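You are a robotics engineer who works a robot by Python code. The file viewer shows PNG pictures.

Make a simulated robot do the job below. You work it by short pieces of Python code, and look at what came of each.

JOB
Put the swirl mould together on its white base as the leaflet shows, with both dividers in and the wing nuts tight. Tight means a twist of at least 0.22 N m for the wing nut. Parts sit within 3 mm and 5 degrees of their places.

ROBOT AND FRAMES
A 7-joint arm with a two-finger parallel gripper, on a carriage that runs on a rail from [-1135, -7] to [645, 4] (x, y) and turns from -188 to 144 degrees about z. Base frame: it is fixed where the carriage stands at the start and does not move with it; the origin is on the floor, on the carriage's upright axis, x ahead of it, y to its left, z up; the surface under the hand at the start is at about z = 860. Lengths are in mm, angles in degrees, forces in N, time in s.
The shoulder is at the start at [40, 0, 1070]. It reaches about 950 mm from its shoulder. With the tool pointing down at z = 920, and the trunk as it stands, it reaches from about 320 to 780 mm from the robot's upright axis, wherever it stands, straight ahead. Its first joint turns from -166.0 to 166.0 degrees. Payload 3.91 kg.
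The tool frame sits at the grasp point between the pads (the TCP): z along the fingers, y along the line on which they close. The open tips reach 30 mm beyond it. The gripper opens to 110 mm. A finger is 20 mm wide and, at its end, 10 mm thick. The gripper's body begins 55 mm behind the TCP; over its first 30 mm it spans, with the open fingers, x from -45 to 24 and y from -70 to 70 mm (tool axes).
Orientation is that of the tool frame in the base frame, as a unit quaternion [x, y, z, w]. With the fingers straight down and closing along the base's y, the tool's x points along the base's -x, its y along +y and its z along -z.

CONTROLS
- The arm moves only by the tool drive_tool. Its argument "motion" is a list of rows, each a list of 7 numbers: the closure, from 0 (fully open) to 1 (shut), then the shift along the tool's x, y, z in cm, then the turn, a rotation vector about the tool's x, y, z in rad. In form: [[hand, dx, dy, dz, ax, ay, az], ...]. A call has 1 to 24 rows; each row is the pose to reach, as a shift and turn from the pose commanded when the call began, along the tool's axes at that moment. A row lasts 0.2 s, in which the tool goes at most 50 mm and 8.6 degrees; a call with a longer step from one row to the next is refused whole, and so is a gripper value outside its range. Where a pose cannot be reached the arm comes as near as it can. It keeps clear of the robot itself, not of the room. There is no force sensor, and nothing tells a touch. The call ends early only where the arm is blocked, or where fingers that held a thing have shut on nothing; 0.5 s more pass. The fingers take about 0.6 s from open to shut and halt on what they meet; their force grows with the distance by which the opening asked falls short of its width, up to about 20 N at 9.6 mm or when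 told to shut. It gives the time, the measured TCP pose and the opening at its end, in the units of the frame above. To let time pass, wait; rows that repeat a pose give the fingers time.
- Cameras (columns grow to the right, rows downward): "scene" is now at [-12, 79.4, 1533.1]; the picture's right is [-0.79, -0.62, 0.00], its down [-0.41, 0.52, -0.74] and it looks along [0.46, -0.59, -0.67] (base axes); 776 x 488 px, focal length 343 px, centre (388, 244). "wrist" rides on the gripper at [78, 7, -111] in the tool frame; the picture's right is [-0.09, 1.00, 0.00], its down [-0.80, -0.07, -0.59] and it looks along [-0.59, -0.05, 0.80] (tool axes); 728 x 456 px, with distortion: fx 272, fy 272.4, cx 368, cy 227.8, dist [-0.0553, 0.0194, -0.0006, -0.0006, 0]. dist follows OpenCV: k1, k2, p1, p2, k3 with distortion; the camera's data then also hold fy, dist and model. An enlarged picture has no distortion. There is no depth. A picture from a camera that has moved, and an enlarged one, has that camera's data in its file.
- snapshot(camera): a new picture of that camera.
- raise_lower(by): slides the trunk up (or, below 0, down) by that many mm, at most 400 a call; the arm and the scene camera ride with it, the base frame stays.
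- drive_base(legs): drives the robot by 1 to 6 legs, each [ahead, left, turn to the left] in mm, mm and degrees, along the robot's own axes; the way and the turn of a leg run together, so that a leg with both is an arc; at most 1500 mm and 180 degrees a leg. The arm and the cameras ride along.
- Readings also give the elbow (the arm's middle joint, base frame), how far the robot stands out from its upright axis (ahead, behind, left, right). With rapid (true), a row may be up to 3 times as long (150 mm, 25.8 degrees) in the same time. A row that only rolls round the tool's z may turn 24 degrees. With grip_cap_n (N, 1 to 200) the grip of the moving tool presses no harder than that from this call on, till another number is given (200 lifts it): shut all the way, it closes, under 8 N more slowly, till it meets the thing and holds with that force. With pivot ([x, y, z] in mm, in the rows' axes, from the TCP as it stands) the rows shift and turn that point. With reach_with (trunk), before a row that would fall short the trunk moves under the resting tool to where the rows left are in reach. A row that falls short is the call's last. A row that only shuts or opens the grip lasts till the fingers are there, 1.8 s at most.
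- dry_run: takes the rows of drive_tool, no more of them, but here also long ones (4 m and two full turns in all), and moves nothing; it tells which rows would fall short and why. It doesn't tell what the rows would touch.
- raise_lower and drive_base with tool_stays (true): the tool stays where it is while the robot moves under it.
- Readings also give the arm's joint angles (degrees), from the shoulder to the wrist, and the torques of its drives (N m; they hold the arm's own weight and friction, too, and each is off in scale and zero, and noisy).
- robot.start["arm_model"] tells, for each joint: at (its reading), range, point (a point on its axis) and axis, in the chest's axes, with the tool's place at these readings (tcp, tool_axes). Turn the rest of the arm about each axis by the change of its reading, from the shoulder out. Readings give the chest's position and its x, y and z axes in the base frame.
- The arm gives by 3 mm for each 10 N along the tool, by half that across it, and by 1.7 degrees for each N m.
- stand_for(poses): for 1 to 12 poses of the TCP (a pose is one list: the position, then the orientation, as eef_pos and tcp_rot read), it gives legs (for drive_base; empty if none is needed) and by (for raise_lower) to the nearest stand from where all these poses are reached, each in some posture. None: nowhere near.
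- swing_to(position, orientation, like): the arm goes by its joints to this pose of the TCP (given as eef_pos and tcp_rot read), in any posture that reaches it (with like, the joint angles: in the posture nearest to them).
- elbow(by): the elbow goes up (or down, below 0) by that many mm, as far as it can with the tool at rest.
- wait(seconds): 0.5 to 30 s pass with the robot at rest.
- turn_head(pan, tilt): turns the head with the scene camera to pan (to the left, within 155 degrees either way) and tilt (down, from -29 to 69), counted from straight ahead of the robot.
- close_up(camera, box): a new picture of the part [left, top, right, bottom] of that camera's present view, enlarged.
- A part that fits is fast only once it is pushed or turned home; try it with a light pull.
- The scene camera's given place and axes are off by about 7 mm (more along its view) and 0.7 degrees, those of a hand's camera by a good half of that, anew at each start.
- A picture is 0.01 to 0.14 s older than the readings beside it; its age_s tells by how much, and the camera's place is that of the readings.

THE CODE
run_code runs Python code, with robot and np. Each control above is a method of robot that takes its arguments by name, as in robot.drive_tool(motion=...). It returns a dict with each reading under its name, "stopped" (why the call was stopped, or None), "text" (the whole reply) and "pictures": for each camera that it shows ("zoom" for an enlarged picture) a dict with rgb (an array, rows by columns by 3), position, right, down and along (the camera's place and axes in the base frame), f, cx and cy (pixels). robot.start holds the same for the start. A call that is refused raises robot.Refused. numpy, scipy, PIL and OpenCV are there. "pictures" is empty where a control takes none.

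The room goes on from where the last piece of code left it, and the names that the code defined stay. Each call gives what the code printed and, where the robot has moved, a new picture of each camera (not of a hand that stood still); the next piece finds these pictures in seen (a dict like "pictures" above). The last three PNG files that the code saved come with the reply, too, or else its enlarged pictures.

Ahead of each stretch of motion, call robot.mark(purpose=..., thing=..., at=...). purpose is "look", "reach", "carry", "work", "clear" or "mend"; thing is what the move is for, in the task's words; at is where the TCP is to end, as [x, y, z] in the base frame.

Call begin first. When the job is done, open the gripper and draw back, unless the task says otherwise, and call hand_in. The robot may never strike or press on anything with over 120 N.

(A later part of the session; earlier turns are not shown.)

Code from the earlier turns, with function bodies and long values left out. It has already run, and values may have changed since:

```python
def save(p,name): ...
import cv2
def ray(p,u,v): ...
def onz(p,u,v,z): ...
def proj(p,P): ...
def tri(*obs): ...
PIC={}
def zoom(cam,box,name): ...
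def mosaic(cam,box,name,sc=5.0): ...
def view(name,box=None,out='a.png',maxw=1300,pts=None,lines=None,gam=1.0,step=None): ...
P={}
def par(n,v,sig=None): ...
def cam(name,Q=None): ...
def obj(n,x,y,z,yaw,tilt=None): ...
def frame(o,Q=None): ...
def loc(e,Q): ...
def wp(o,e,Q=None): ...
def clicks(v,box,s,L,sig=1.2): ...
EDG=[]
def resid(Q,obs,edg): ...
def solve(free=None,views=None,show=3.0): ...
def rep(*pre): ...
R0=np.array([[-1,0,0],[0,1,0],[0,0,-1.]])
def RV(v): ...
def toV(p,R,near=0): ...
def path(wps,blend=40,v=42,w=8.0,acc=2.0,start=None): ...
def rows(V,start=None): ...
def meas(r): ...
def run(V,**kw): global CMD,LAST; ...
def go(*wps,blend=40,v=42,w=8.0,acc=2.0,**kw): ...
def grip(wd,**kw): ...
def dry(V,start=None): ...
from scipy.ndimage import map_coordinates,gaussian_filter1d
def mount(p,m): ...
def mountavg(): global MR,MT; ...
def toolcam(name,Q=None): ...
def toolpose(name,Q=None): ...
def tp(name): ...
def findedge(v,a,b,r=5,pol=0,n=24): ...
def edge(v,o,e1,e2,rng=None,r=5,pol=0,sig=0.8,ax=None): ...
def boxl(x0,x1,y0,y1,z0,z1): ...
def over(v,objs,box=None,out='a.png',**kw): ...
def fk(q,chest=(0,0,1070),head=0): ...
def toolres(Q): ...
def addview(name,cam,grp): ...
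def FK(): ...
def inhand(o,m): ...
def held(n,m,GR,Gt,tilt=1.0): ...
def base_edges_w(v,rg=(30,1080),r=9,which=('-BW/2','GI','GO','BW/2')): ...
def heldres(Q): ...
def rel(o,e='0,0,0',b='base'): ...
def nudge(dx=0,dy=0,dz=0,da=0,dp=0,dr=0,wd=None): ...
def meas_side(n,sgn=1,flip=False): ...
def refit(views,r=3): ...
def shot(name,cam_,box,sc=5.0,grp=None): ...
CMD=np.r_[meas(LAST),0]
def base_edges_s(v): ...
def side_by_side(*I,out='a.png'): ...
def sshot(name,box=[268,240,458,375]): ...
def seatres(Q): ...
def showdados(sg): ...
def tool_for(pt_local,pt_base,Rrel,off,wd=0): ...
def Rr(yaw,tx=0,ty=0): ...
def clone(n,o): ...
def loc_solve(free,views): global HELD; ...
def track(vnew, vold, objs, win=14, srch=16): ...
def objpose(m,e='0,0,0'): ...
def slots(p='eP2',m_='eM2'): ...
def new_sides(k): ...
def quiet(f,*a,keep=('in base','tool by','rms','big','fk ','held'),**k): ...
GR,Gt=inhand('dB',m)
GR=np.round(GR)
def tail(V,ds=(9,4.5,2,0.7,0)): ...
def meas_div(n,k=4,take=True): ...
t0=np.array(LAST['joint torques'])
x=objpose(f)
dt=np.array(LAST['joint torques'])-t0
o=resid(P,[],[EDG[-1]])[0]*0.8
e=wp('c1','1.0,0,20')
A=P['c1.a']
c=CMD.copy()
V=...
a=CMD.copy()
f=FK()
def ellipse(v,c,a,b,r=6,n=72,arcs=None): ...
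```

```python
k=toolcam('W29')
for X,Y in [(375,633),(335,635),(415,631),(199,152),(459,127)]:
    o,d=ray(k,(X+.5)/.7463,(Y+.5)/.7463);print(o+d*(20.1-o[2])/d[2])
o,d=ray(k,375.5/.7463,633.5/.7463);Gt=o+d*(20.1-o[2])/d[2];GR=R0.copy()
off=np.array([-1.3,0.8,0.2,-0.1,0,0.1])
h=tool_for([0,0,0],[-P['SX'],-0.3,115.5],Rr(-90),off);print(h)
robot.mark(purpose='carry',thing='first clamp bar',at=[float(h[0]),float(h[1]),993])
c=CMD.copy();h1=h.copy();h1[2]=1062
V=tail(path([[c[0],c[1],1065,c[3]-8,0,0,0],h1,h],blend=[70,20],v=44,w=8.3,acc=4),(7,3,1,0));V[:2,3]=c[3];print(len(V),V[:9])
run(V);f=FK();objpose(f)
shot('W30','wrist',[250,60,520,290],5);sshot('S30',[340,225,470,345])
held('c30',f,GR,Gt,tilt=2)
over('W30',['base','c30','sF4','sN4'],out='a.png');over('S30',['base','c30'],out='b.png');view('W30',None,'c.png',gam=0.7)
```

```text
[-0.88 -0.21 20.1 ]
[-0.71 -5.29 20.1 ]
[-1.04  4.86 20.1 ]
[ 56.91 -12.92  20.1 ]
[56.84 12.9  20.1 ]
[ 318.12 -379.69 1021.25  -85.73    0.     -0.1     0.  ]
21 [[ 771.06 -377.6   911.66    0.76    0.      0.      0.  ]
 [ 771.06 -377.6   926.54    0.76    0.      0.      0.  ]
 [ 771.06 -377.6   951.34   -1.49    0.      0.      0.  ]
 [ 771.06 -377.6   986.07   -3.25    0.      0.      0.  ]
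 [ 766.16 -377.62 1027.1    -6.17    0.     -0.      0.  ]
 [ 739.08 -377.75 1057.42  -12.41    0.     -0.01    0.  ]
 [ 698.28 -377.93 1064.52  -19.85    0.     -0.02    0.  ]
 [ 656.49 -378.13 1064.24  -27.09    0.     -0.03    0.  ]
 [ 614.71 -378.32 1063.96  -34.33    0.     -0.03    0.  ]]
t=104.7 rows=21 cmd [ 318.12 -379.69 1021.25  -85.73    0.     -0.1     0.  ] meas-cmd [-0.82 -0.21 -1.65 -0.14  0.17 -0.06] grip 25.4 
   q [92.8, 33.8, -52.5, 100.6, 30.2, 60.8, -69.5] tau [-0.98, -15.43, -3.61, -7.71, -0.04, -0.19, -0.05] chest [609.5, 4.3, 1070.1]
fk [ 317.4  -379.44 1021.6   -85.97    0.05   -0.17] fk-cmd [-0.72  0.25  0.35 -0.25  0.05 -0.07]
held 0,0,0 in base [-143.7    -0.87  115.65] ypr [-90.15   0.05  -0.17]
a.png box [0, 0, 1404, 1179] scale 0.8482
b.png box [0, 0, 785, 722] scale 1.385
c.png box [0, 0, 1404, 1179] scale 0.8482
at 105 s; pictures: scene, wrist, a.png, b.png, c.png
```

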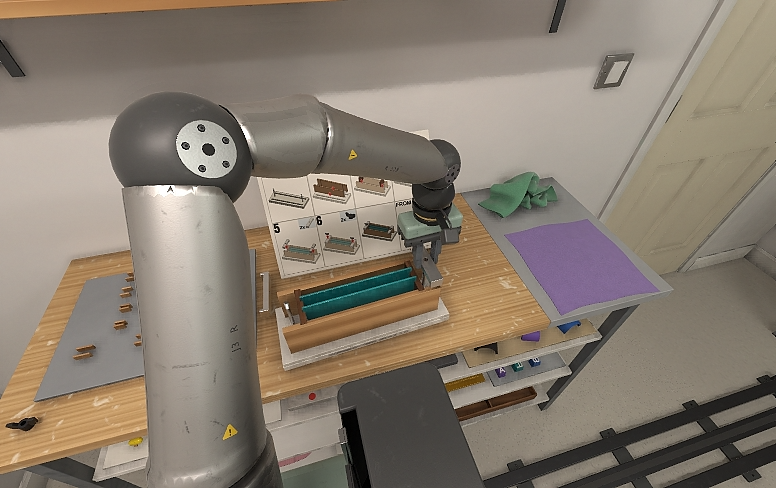

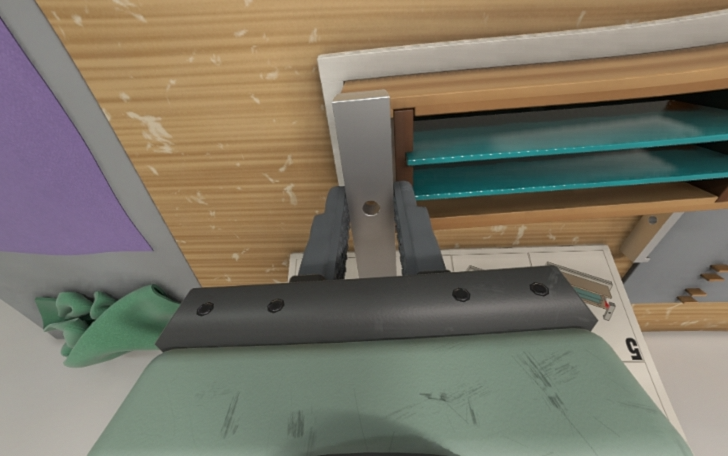

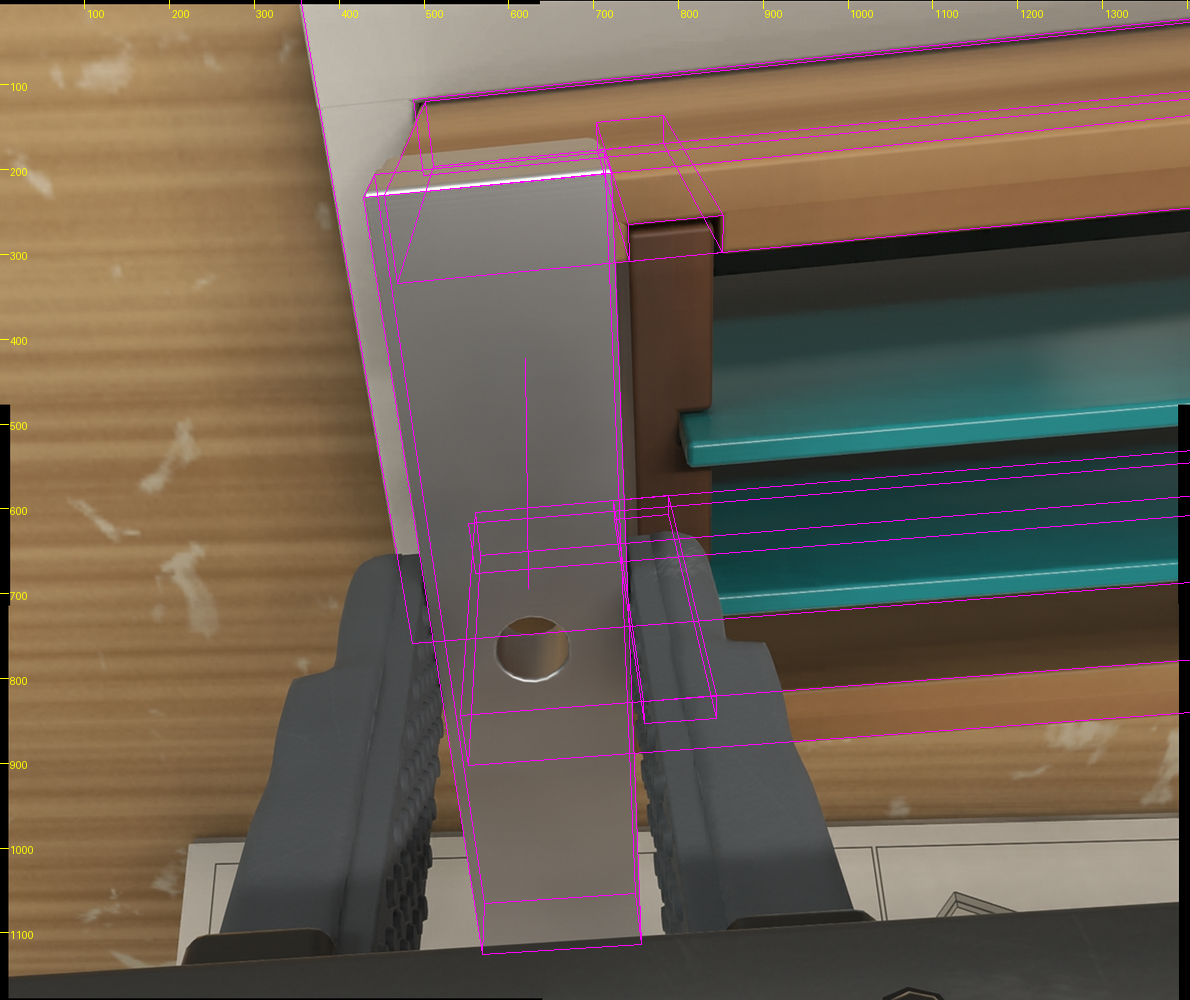

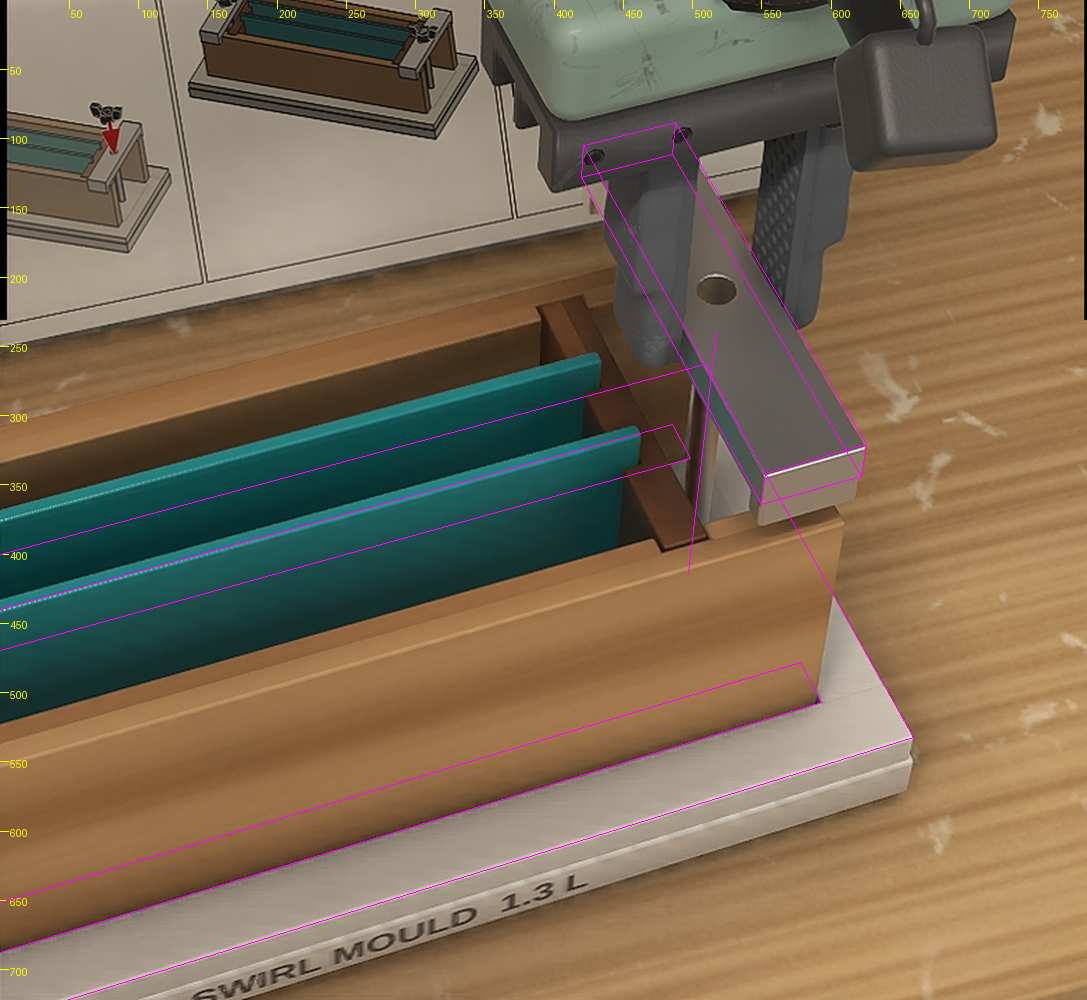

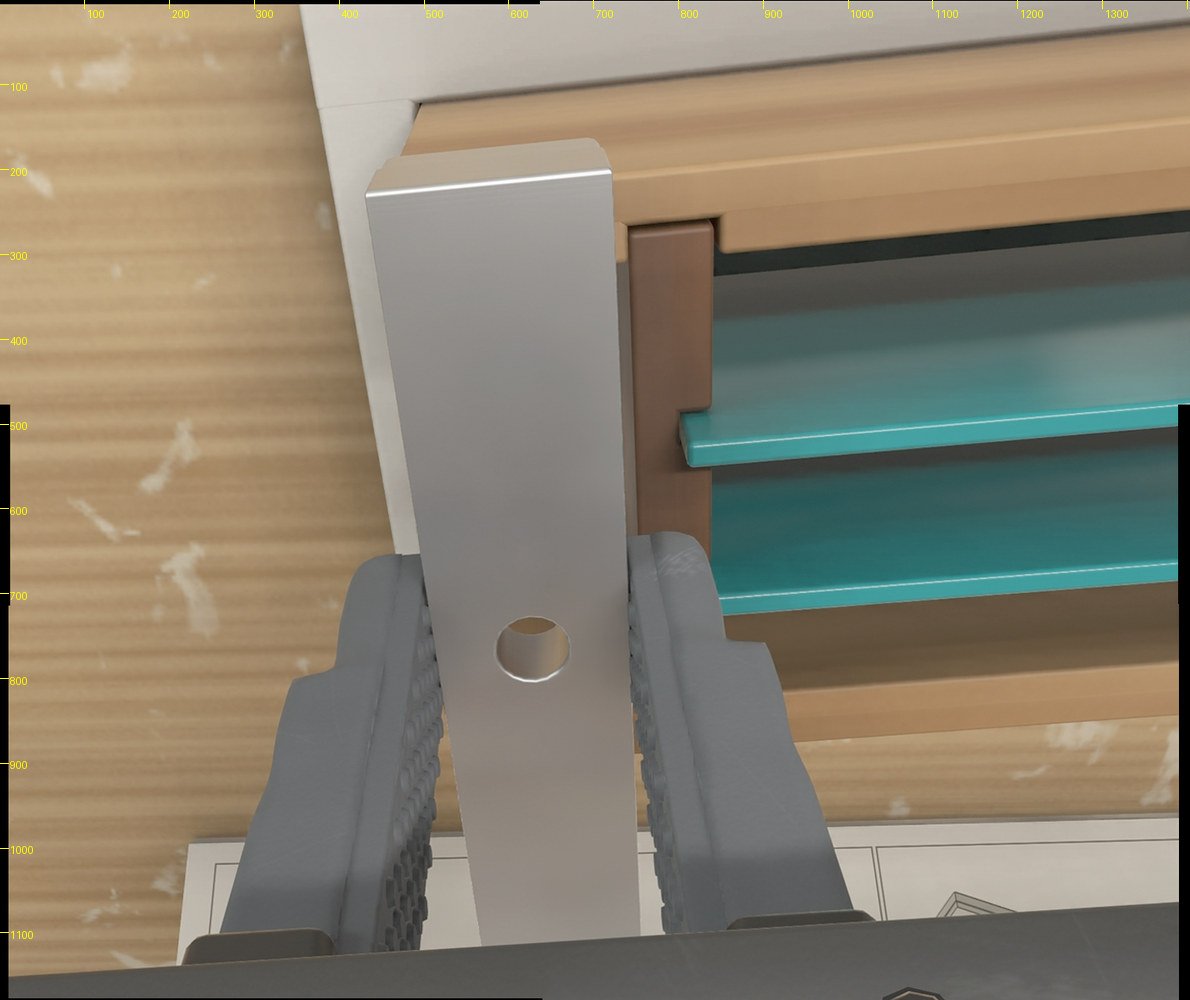

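```python
t0=np.array(LAST['joint torques'])
go(nudge(-0.3,0.2,-4,0.12),nudge(-0.3,0.2,-29,0.12),blend=2,v=5,acc=3);f=FK();objpose(f);print('dtau',np.array(LAST['joint torques'])-t0)
shot('W31','wrist',[250,60,520,290],5);sshot('S31',[340,225,470,345])
view('W31',None,'a.png',gam=0.7);view('S31',None,'b.png',gam=0.7)
```

```text
t=106.6 rows=9 cmd [ 317.81 -379.51  992.25  -85.61    0.     -0.1     0.  ] meas-cmd [-0.11  1.51  0.75 -0.26  0.08  0.02] grip 25.4 
   q [94.2, 35.8, -50.5, 102.2, 32.2, 57.6, -71.0] tau [-0.61, -15.08, -3.12, -7.32, 0.02, -0.19, -0.08] chest [609.5, 4.5, 1070.1]
fk [ 317.33 -379.43  993.48  -85.96    0.06   -0.08] fk-cmd [-0.47  0.08  1.22 -0.36  0.06  0.02]
held 0,0,0 in base [-143.73   -0.86   87.52] ypr [-90.14   0.06  -0.08]
dtau [ 0.37  0.35  0.49  0.39  0.06  0.   -0.03]
a.png box [0, 0, 1404, 1179] scale 0.8482
b.png box [0, 0, 785, 722] scale 1.385
at 107 s; pictures: scene, wrist, a.png, b.png
```

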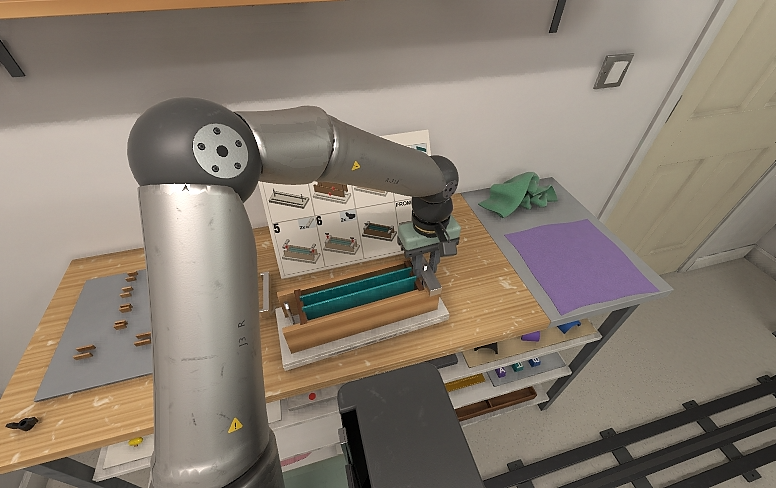

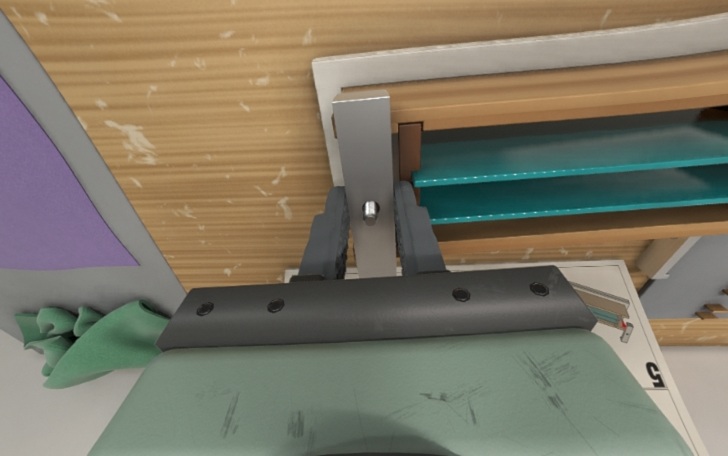

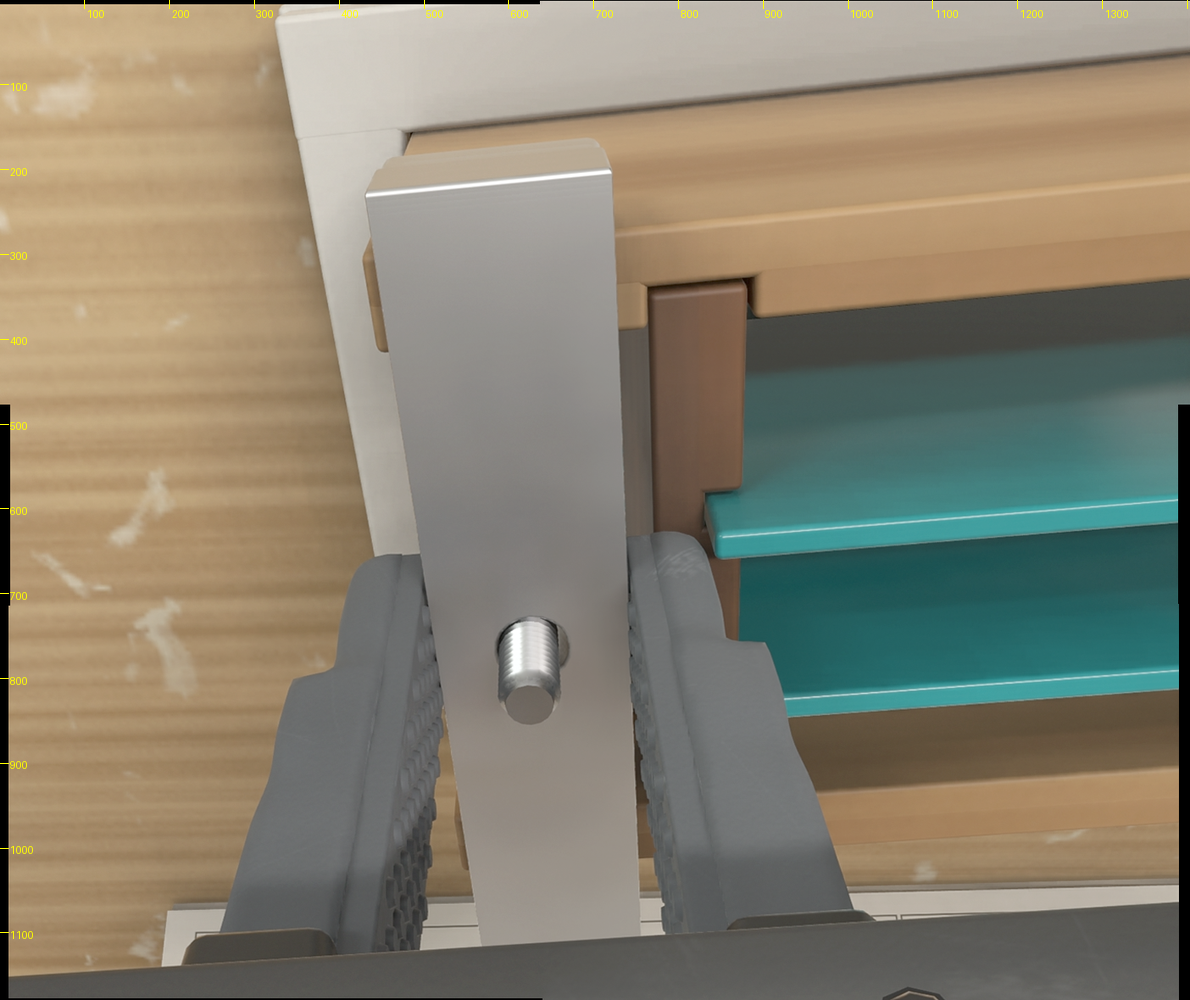

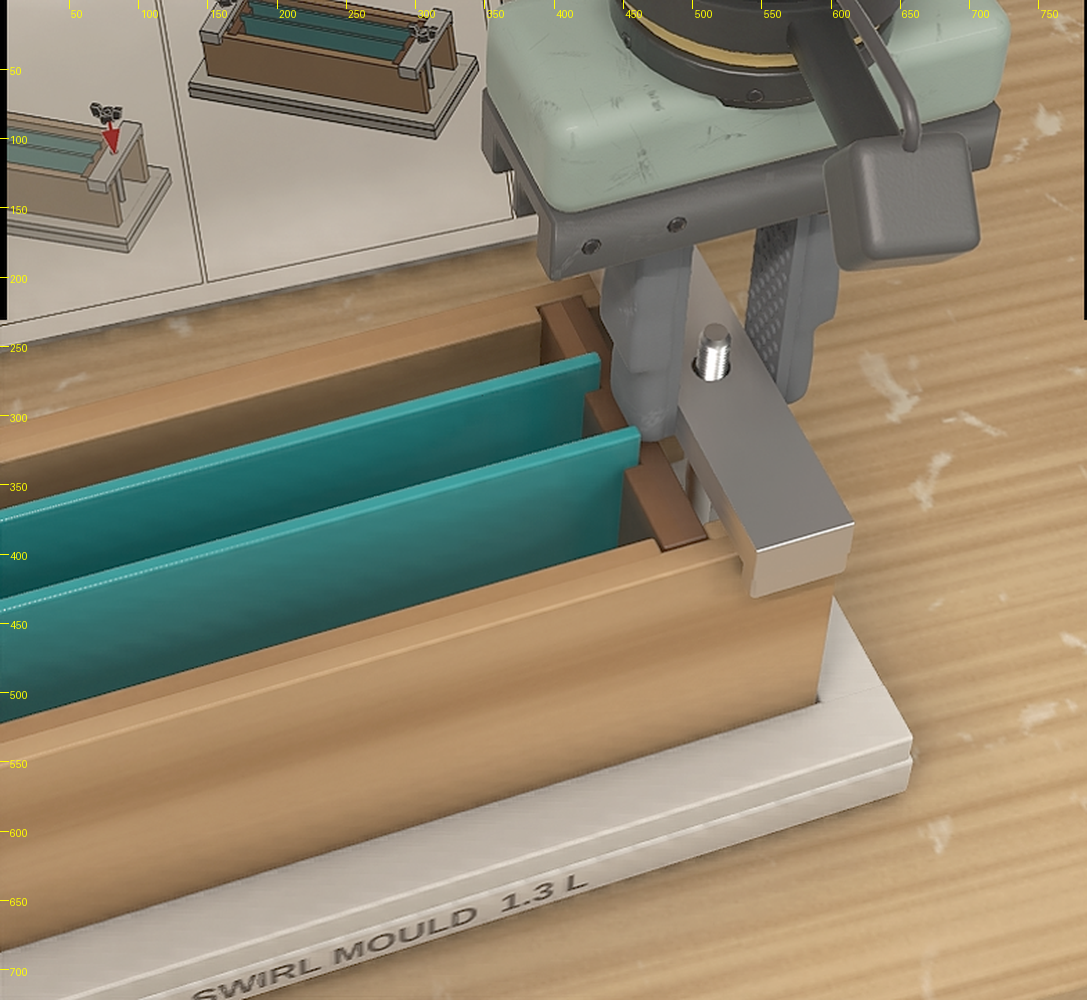

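```python
e=wp('c2','-21,-CT/2,12');A=P['c2.a']-180;print(e,A,'mat edge',wp('mat','-ML/2,0,0'))
g=np.r_[e,A,0,0,26]
Rc,tc=frame('c2');Rc2=Rc@np.array([[1,0,0],[0,0,1],[0,-1,0.]]);tc2=tc+Rc@[0,0,-13]
print(Rc2)
GR_,Gt_=GR,Gt
GR,Gt=RV(g).T@Rc2,RV(g).T@(tc2-e);print(GR,Gt)
h=tool_for([0,0,0],[P['SX'],-0.3,116],Rr(90),np.zeros(6));pl=tool_for([0,0,0],[P['SX'],-0.3,87],Rr(90),np.zeros(6));print(h,pl)
c=CMD.copy()
dry([[c[0],c[1],1060,c[3],0,0,30],[e[0],e[1],1050,A,0,0,26],g,[e[0],e[1],1000,A,0,0,0],[690,-450,1060,A,0,-30,0],[690,-420,1060,A,0,-60,0],[h[0],h[1],1050,h[3],0,-90,0],h,pl,pl+[50,0,0,0,0,0,20]])
```

```text
[ 662.41 -503.94  897.46] -91.08355093392012 mat edge [ 690.61 -500.49  867.66]
[[ 0.02  0.   -1.  ]
 [ 1.    0.    0.02]
 [ 0.   -1.    0.  ]]
[[ 1.  0.  0.]
 [ 0.  0. -1.]
 [ 0.  1.  0.]] [21.   -5.86 25.  ]
[ 630.72 -377.92  995.99  -85.83    0.    -90.      0.  ] [ 630.72 -377.92  966.99  -85.83    0.    -90.      0.  ]
every row is in reach
at 107 s; pictures: scene, wrist
```

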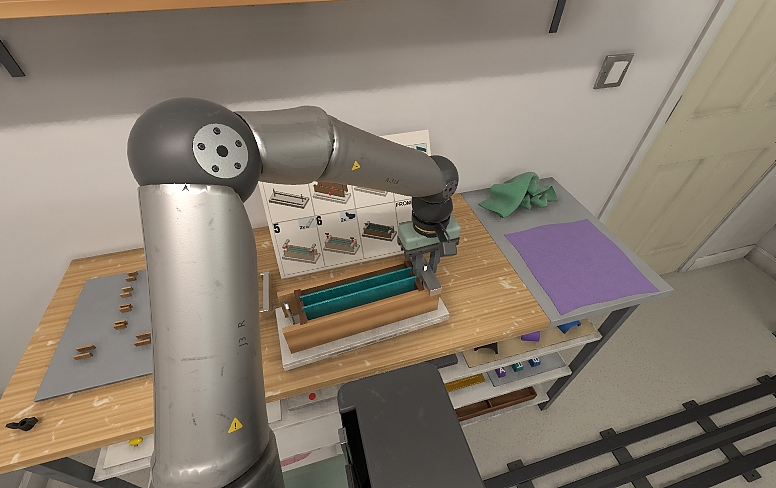

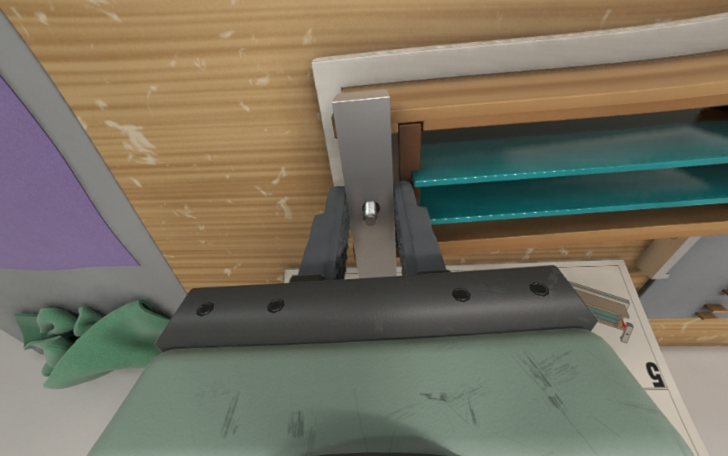

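```python
robot.mark(purpose='clear',thing='first clamp bar',at=[317,-379,1050])
run([nudge(-0.5,0,-0.4),nudge(-0.5,0,-0.4,wd=30.5)])
assert LAST['grip_width']>28
robot.mark(purpose='reach',thing='second clamp bar',at=[float(x) for x in e])
c=CMD.copy()
V=tail(path([[c[0],c[1],1060,c[3],0,0,30.5],[e[0],e[1]+1,1040,A,0,0,26],[e[0]+0.8,e[1]+0.8,e[2]-0.8,A,0,0,26]],blend=[25,50],w=8.3,acc=3),(8,3,1,0));print(len(V));run(V)
f=FK();print(f[:3]-e)
if abs(f[0]-e[0])<2: grip(0);f=FK()
shot('W32','wrist',[100,0,520,290],4);sshot('S32',[220,215,458,375])
view('W32',None,'a.png',gam=0.7);view('S32',None,'b.png')
```

```text
t=107.3 rows=2 cmd [ 317.31 -379.54  991.85  -85.61    0.     -0.1    30.5 ] meas-cmd [-0.51  0.94  0.35  0.23  0.16  0.11] grip 30.3 
   q [94.5, 35.9, -50.3, 102.2, 32.1, 57.5, -71.6] tau [-0.51, -15.77, -3.25, -6.88, 0.03, -0.2, -0.11] chest [609.5, 4.4, 1070.1]
19
t=111.4 rows=19 cmd [ 663.21 -503.14  896.66  -91.08    0.      0.     26.  ] meas-cmd [ 0.79  0.24  1.64  0.11  0.24 -0.08] grip 27.2 
   q [56.5, 43.8, -43.5, 105.5, 40.1, 47.6, -29.2] tau [-0.47, -16.84, -3.36, -6.29, 0.05, -0.2, -0.11] chest [609.5, 4.3, 1070.6]
fk [ 663.78 -502.49  897.88  -91.02    0.24   -0.05] fk-cmd [ 0.57  0.65  1.22  0.06  0.24 -0.05]
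[1.37 1.45 0.42]
t=111.9 rows=1 cmd [ 663.21 -503.14  896.66  -91.08    0.      0.      0.  ] meas-cmd [ 0.19  1.54  1.94  0.11  0.24 -0.08] grip 11.3 
   q [56.6, 43.8, -43.5, 105.5, 40.0, 47.6, -29.2] tau [-1.16, -17.22, -3.86, -6.25, 0.05, -0.26, -0.05] chest [609.5, 4.4, 1070.6]
fk [ 662.67 -502.38  897.88  -91.05    0.28   -0.12] fk-cmd [-0.55  0.76  1.22  0.03  0.28 -0.12]
a.png box [0, 0, 1762, 1204] scale 0.7378
b.png box [0, 0, 1433, 962] scale 0.9072
at 112 s; pictures: scene, wrist, a.png, b.png
```

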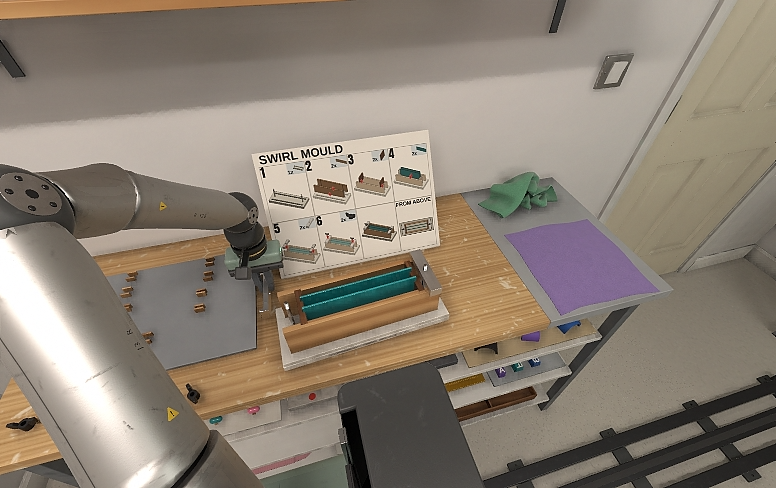

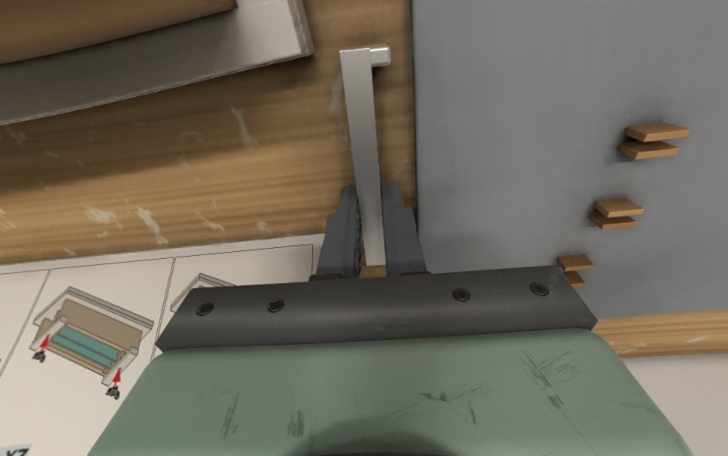

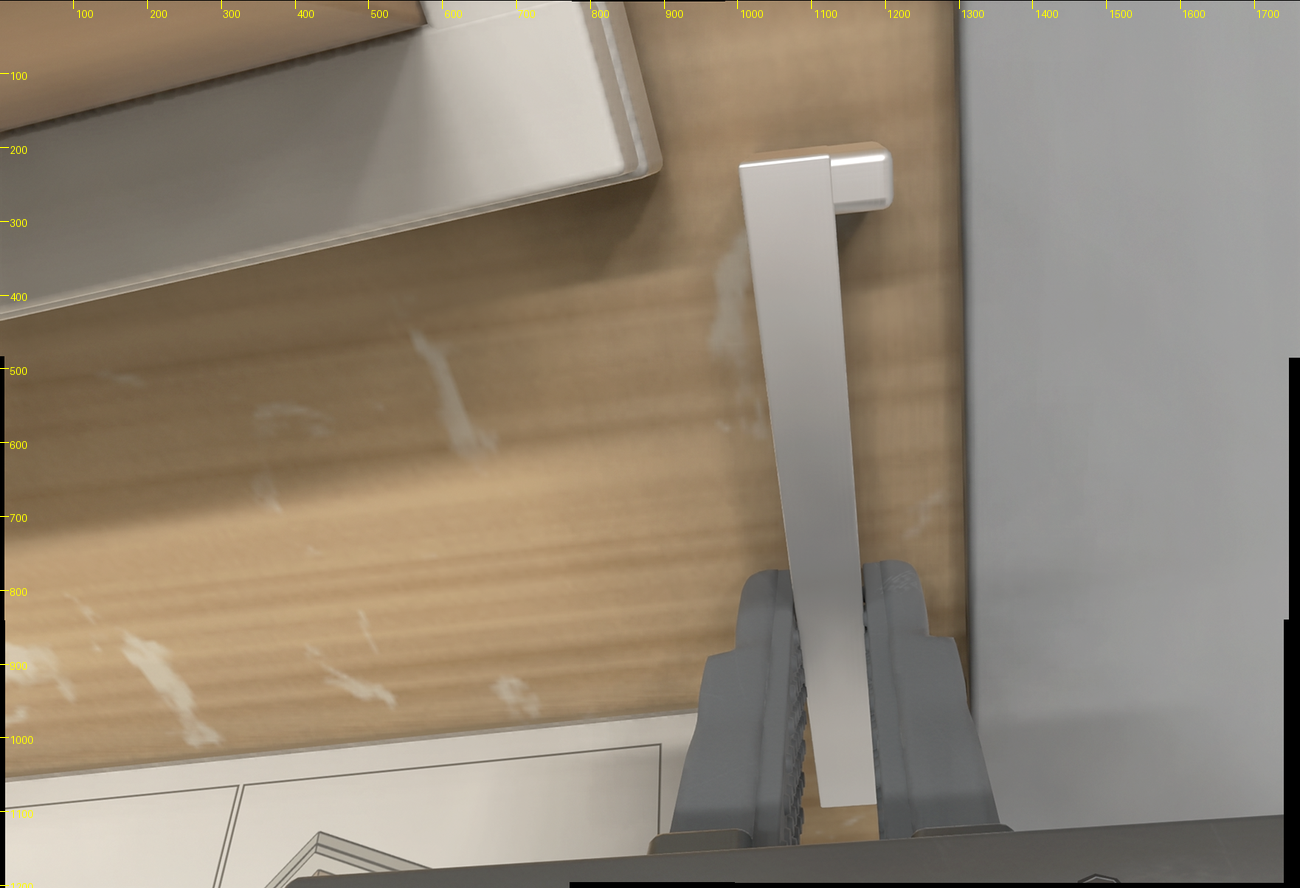

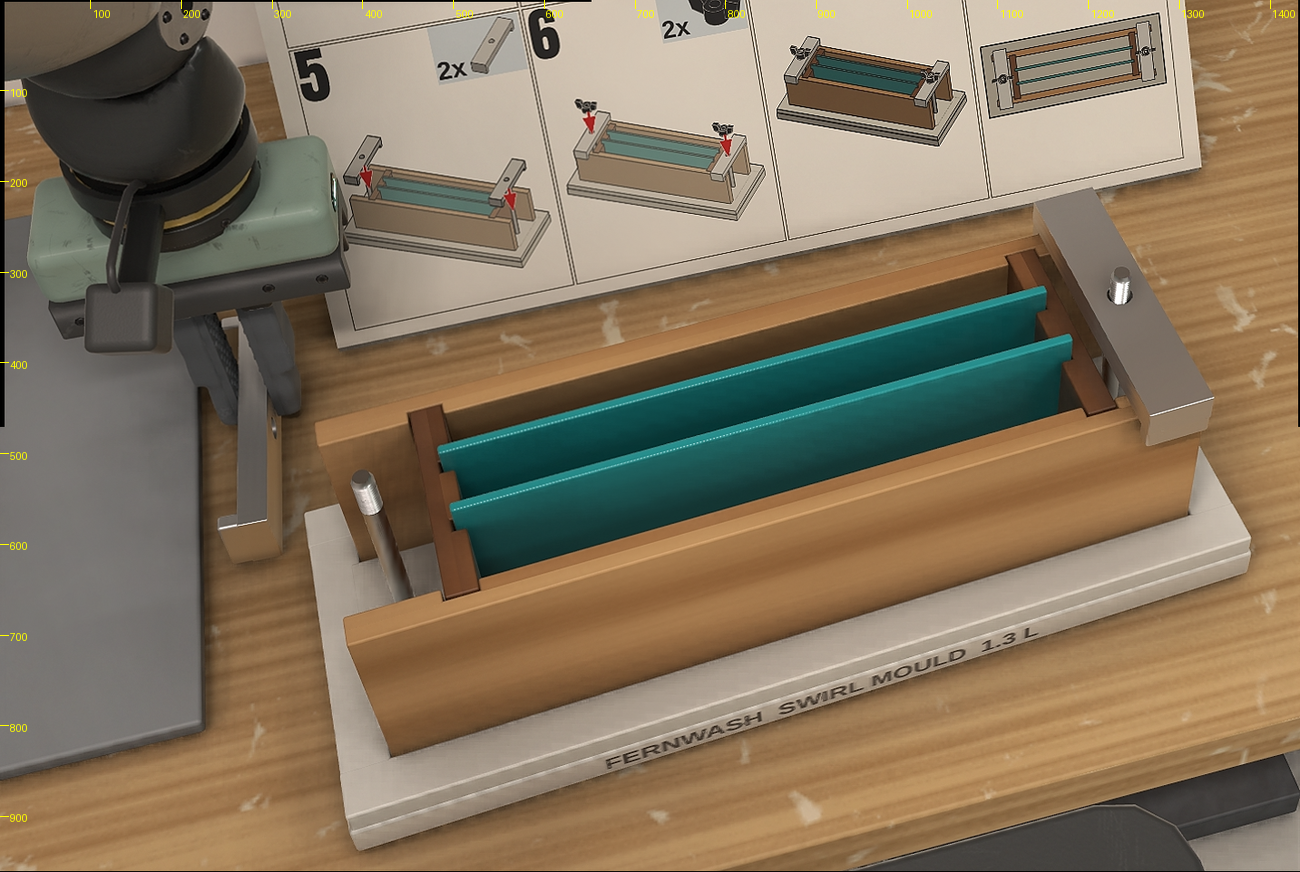

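```python
k=toolcam('W32')
C=[(739,166),(829,156),(821,807),(876,803)]
for z in (12.0,12.4,13):
    Q=[]
    for X,Y in C:
        o,d=ray(k,(X+.5)/.7378,(Y+.5)/.7378);Q.append(o+d*(z-o[2])/d[2])
    Q=np.array(Q);print(z,Q[:,:2].ravel(),'len',Q[:2,0].mean()-Q[2:,0].mean(),'mid',Q[:,0].mean())
GR,Gt=RV(f).T@Rc2,RV(f).T@(tc2-f[:3]);Gt[1]=-5.9;print(Gt)
off=np.array([0,0.5,0,0,0,0])
h=tool_for([0,0,0],[P['SX'],-0.3,118],Rr(90),off);print(h)
robot.mark(purpose='carry',thing='second clamp bar',at=[float(h[0]),float(h[1]),967])
c=CMD.copy();h1=h.copy();h1[2]=1035
V=tail(path([[c[0],c[1],950,c[3],0,0,0],[690,-475,1040,c[3]+1,0,-25,0],[670,-415,1055,h[3]-1,0,-68,0],h1,h],blend=[25,40,40,15],v=40,w=7.5,acc=4),(8,4,1.5,0));print(len(V));dry(V)
run(V);f=FK();objpose(f)
shot('W33','wrist',[200,0,620,290],4);sshot('S33',[180,230,380,375])
held('c33',f,GR,Gt,tilt=2)
over('W33',['base','c33','sF4','sN4'],out='a.png');over('S33',['base','c33'],out='b.png');view('W33',None,'c.png',gam=0.7)
```

```text
12.0 [ 76.4   -5.93  76.42   5.62 -37.35  -5.96 -37.26   5.69] len 113.71452434674781 mid 19.552624893730602
12.4 [ 76.38  -5.97  76.4    5.62 -37.74  -6.   -37.65   5.69] len 114.08497306827755 mid 19.350113037966324
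13 [ 76.36  -6.02  76.38   5.62 -38.32  -6.05 -38.23   5.69] len 114.6406461505722 mid 19.046345254319935
[19.32 -5.9  25.53]
[ 631.02 -376.83  997.89  -86.1     0.03  -90.12    0.  ]
20
every row is in reach
t=116.3 rows=20 cmd [ 631.02 -376.83  997.89  -86.1     0.03  -90.12    0.  ] meas-cmd [ 0.48 -0.77 -0.49 -0.06  0.02  0.18] grip 11.4 
   q [6.2, 84.7, -75.1, 123.4, -10.0, 48.9, 20.3] tau [-0.88, -14.22, -8.5, -0.26, -1.02, 0.29, -0.12] chest [609.5, 4.4, 1070.7]
fk [ 630.83 -377.98  997.54  -86.05    0.22  -89.96] fk-cmd [-0.19 -1.16 -0.35  0.05  0.19  0.16]
held 0,0,0 in base [143.83  -1.98 117.64] ypr [90.05 -0.19 -0.16]
a.png box [0, 0, 1764, 1205] scale 0.737
b.png box [0, 0, 1205, 872] scale 1.0788
c.png box [0, 0, 1764, 1205] scale 0.737
at 116 s; pictures: scene, wrist, a.png, b.png, c.png
```

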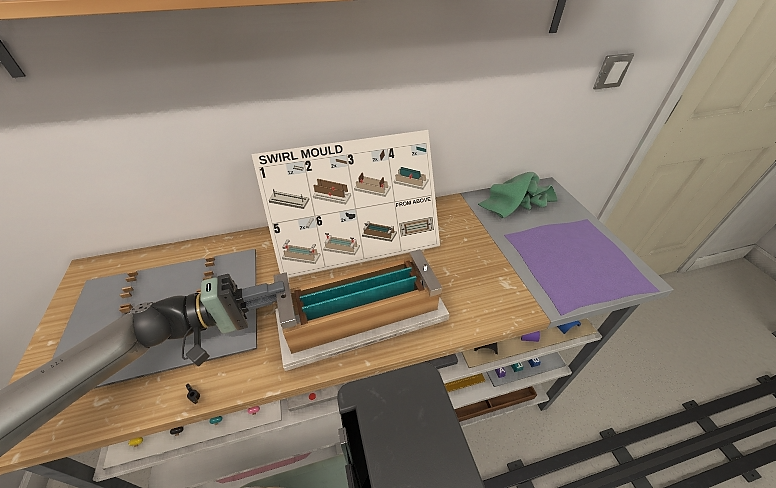

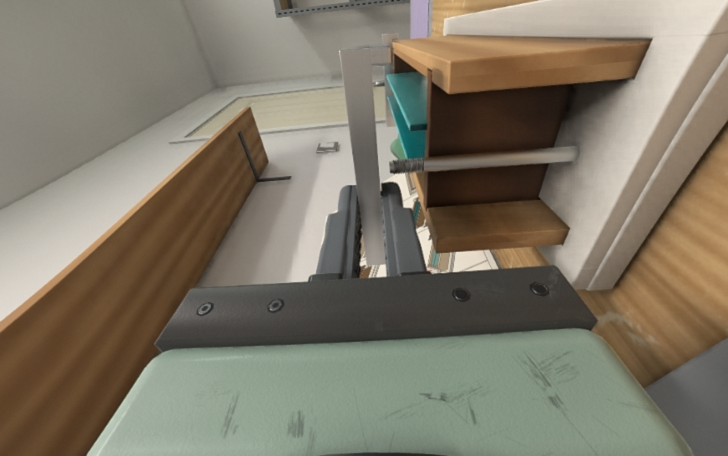

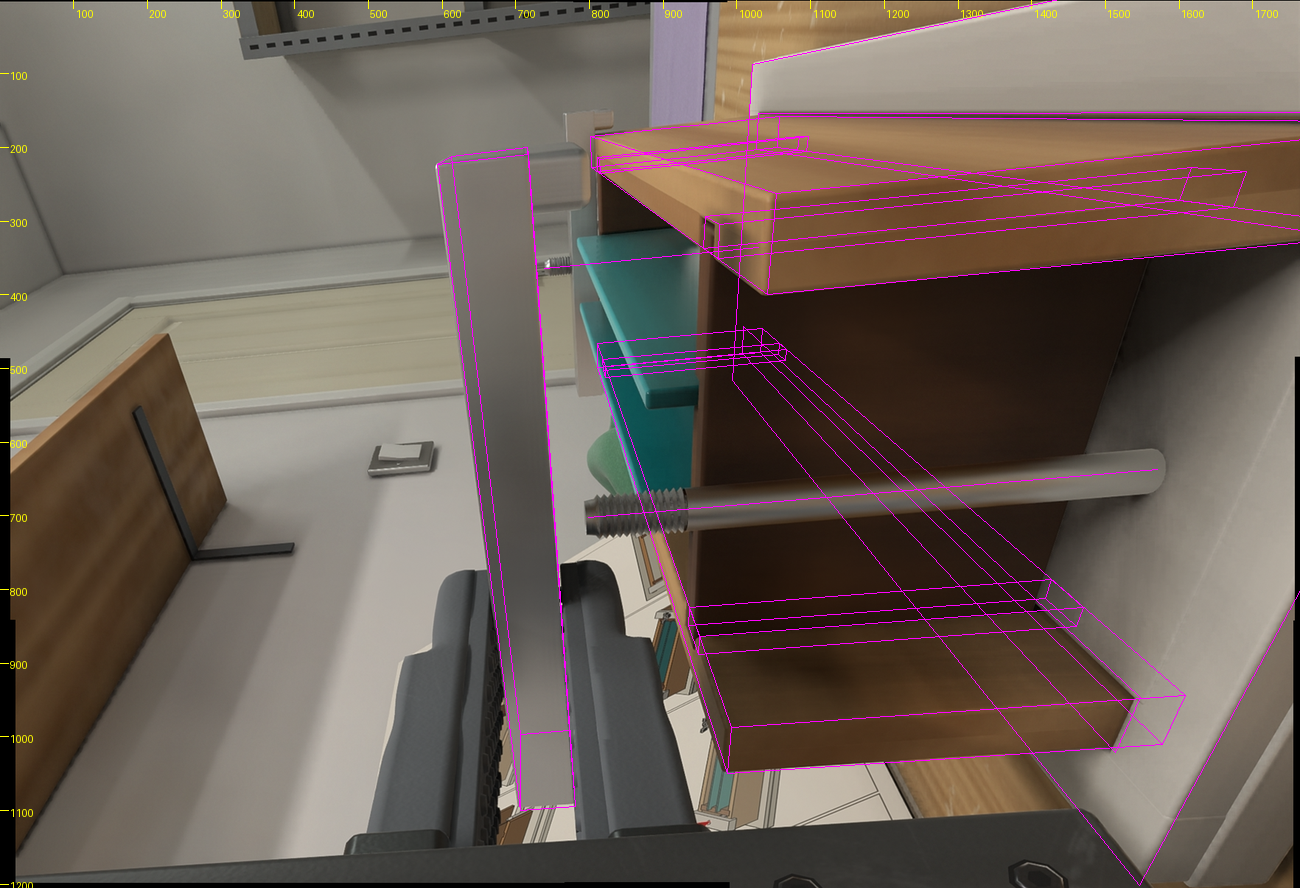

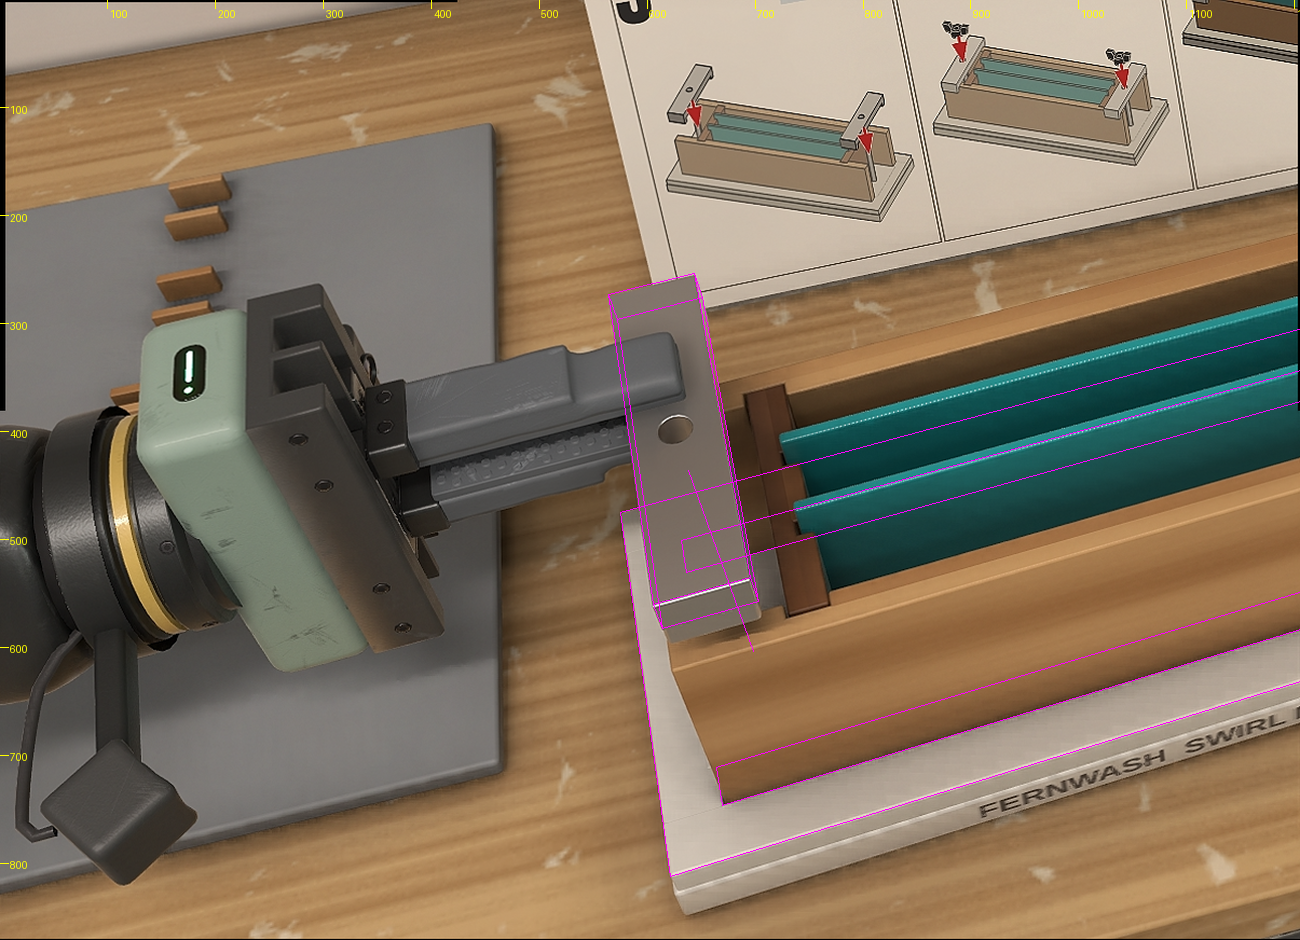

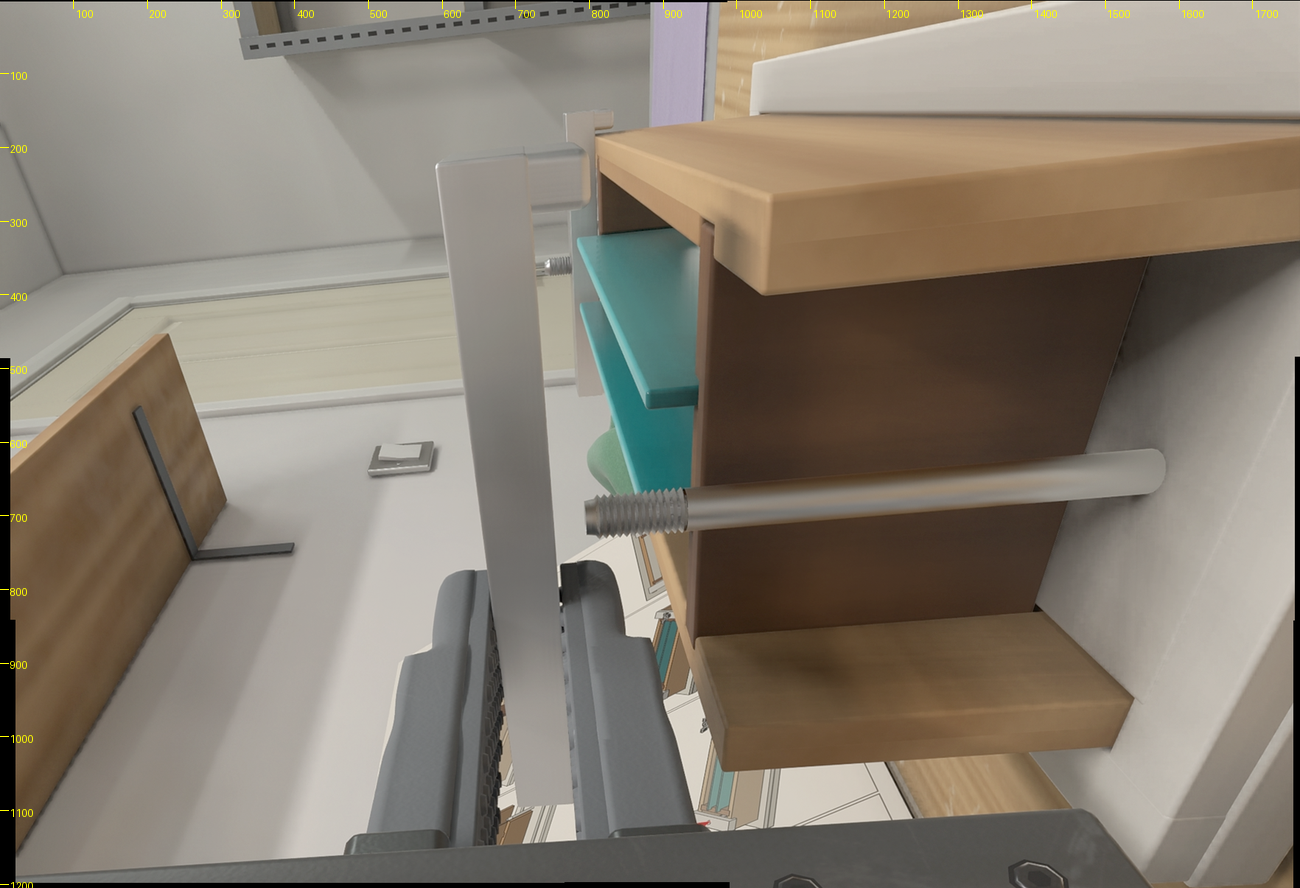

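```python
print(LAST['elbow'])
clicks('W33',[0,0],0.737,dict(c33={'CL/2,-CW/2,0':(436,165),'-CL/2,-CW/2,0':(518,807),'-CL/2,-CW/2,-CT':(573,803)},base={'SX,0,SZ':(587,517),'-BL/2,BW/2,0':(752,63)},sN4={'-SL/2,ST/2,SH':(764,296),'-SL/2,-ST/2,SH':(772,195)},sF4={'SL/2,-ST/2,SH':(724,771),'SL/2,ST/2,GD':(1134,698),'SL/2,-ST/2,GD':(1110,747)}),sig=1.5)
clicks('S33',[0,0],1.0788,dict(c33={'0,0,0':(675.5,429.5),'-CL/2,-CW/2,0':(609,295),'-CL/2,CW/2,0':(695,274),'CL/2,CW/2,0':(751,579),'CL/2,-CW/2,0':(654,606)}),sig=0.8)
edge('S33','base','50,GO,0','150,GO,0',r=2.5,sig=0.6);edge('S33','base','BL/2,-30,0','BL/2,BW/2,0',r=2.5,sig=0.6)
loc_solve(['gW33','gS33','c33'],['W33','S33']);m=tp('W33');rel('c33');rel('c33','0,0,-CT');print(inhand('c33',m))
```

```text
[1023.7, -72.5, 1095.2]
S33 base 50,GO,0 150,GO,0 inl 1.0 off [-0.3 -0.4]
S33 base BL/2,-30,0 BL/2,BW/2,0 inl 1.0 off [-0.1  0.5]
rms 0.59
tool by vision [ 631.57 -377.3   997.53  -86.17    0.11  -89.92] vis-cmd [ 0.55 -0.47 -0.36 -0.07  0.08  0.19] vis-meas [ 0.07  0.3   0.13 -0.01  0.05  0.02]
c33 in base [143.64  -1.75 117.71] ypr [89.99 -0.13 -0.15]
c33 in base [143.67  -1.73 105.99] ypr [89.99 -0.13 -0.15]
(array([[ 1.  , -0.01, -0.  ],
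       [-0.  ,  0.  , -1.  ],
       [ 0.01,  1.  ,  0.  ]]), array([18.85, -6.03, 26.54]))
at 116 s; pictures: none, as the robot has not moved
```

```python
GR,Gt=inhand('c33',FK());t0=np.array(LAST['joint torques'])
run([nudge(0.5,1.35,z) for z in (-1.2,-2.8,-5,-8,-11.5,-15)]);f=FK();x=objpose(f);dt=np.array(LAST['joint torques'])-t0;print('dtau',dt)
shot('W34','wrist',[300,20,520,280],4);sshot('S34',[250,260,380,375])
view('W34',None,'a.png',gam=0.7);view('S34',None,'b.png',gam=0.7)
```

```text
fk [ 630.83 -377.98  997.54  -86.05    0.22  -89.96] fk-cmd [-0.19 -1.16 -0.35  0.05  0.19  0.16]
t=117.8 rows=6 cmd [ 631.42 -375.44  982.89  -86.1     0.03  -90.12    0.  ] meas-cmd [0.28 0.14 1.11 0.06 0.03 0.06] grip 11.4 
   q [6.2, 85.7, -73.5, 123.1, -9.0, 49.0, 21.5] tau [-0.93, -15.05, -8.2, -0.87, -0.88, 0.35, -0.13] chest [609.4, 4.4, 1070.7]
fk [ 632.16 -376.43  983.84  -85.99    0.07  -89.93] fk-cmd [ 0.74 -0.98  0.95  0.11  0.04  0.19]
held 0,0,0 in base [145.05  -0.31 103.95] ypr [90.04  0.02 -0.18]
dtau [-0.05 -0.83  0.3  -0.61  0.14  0.06 -0.01]
a.png box [0, 0, 929, 1072] scale 0.9328
b.png box [0, 0, 785, 692] scale 1.4451
at 118 s; pictures: scene, wrist, a.png, b.png
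```

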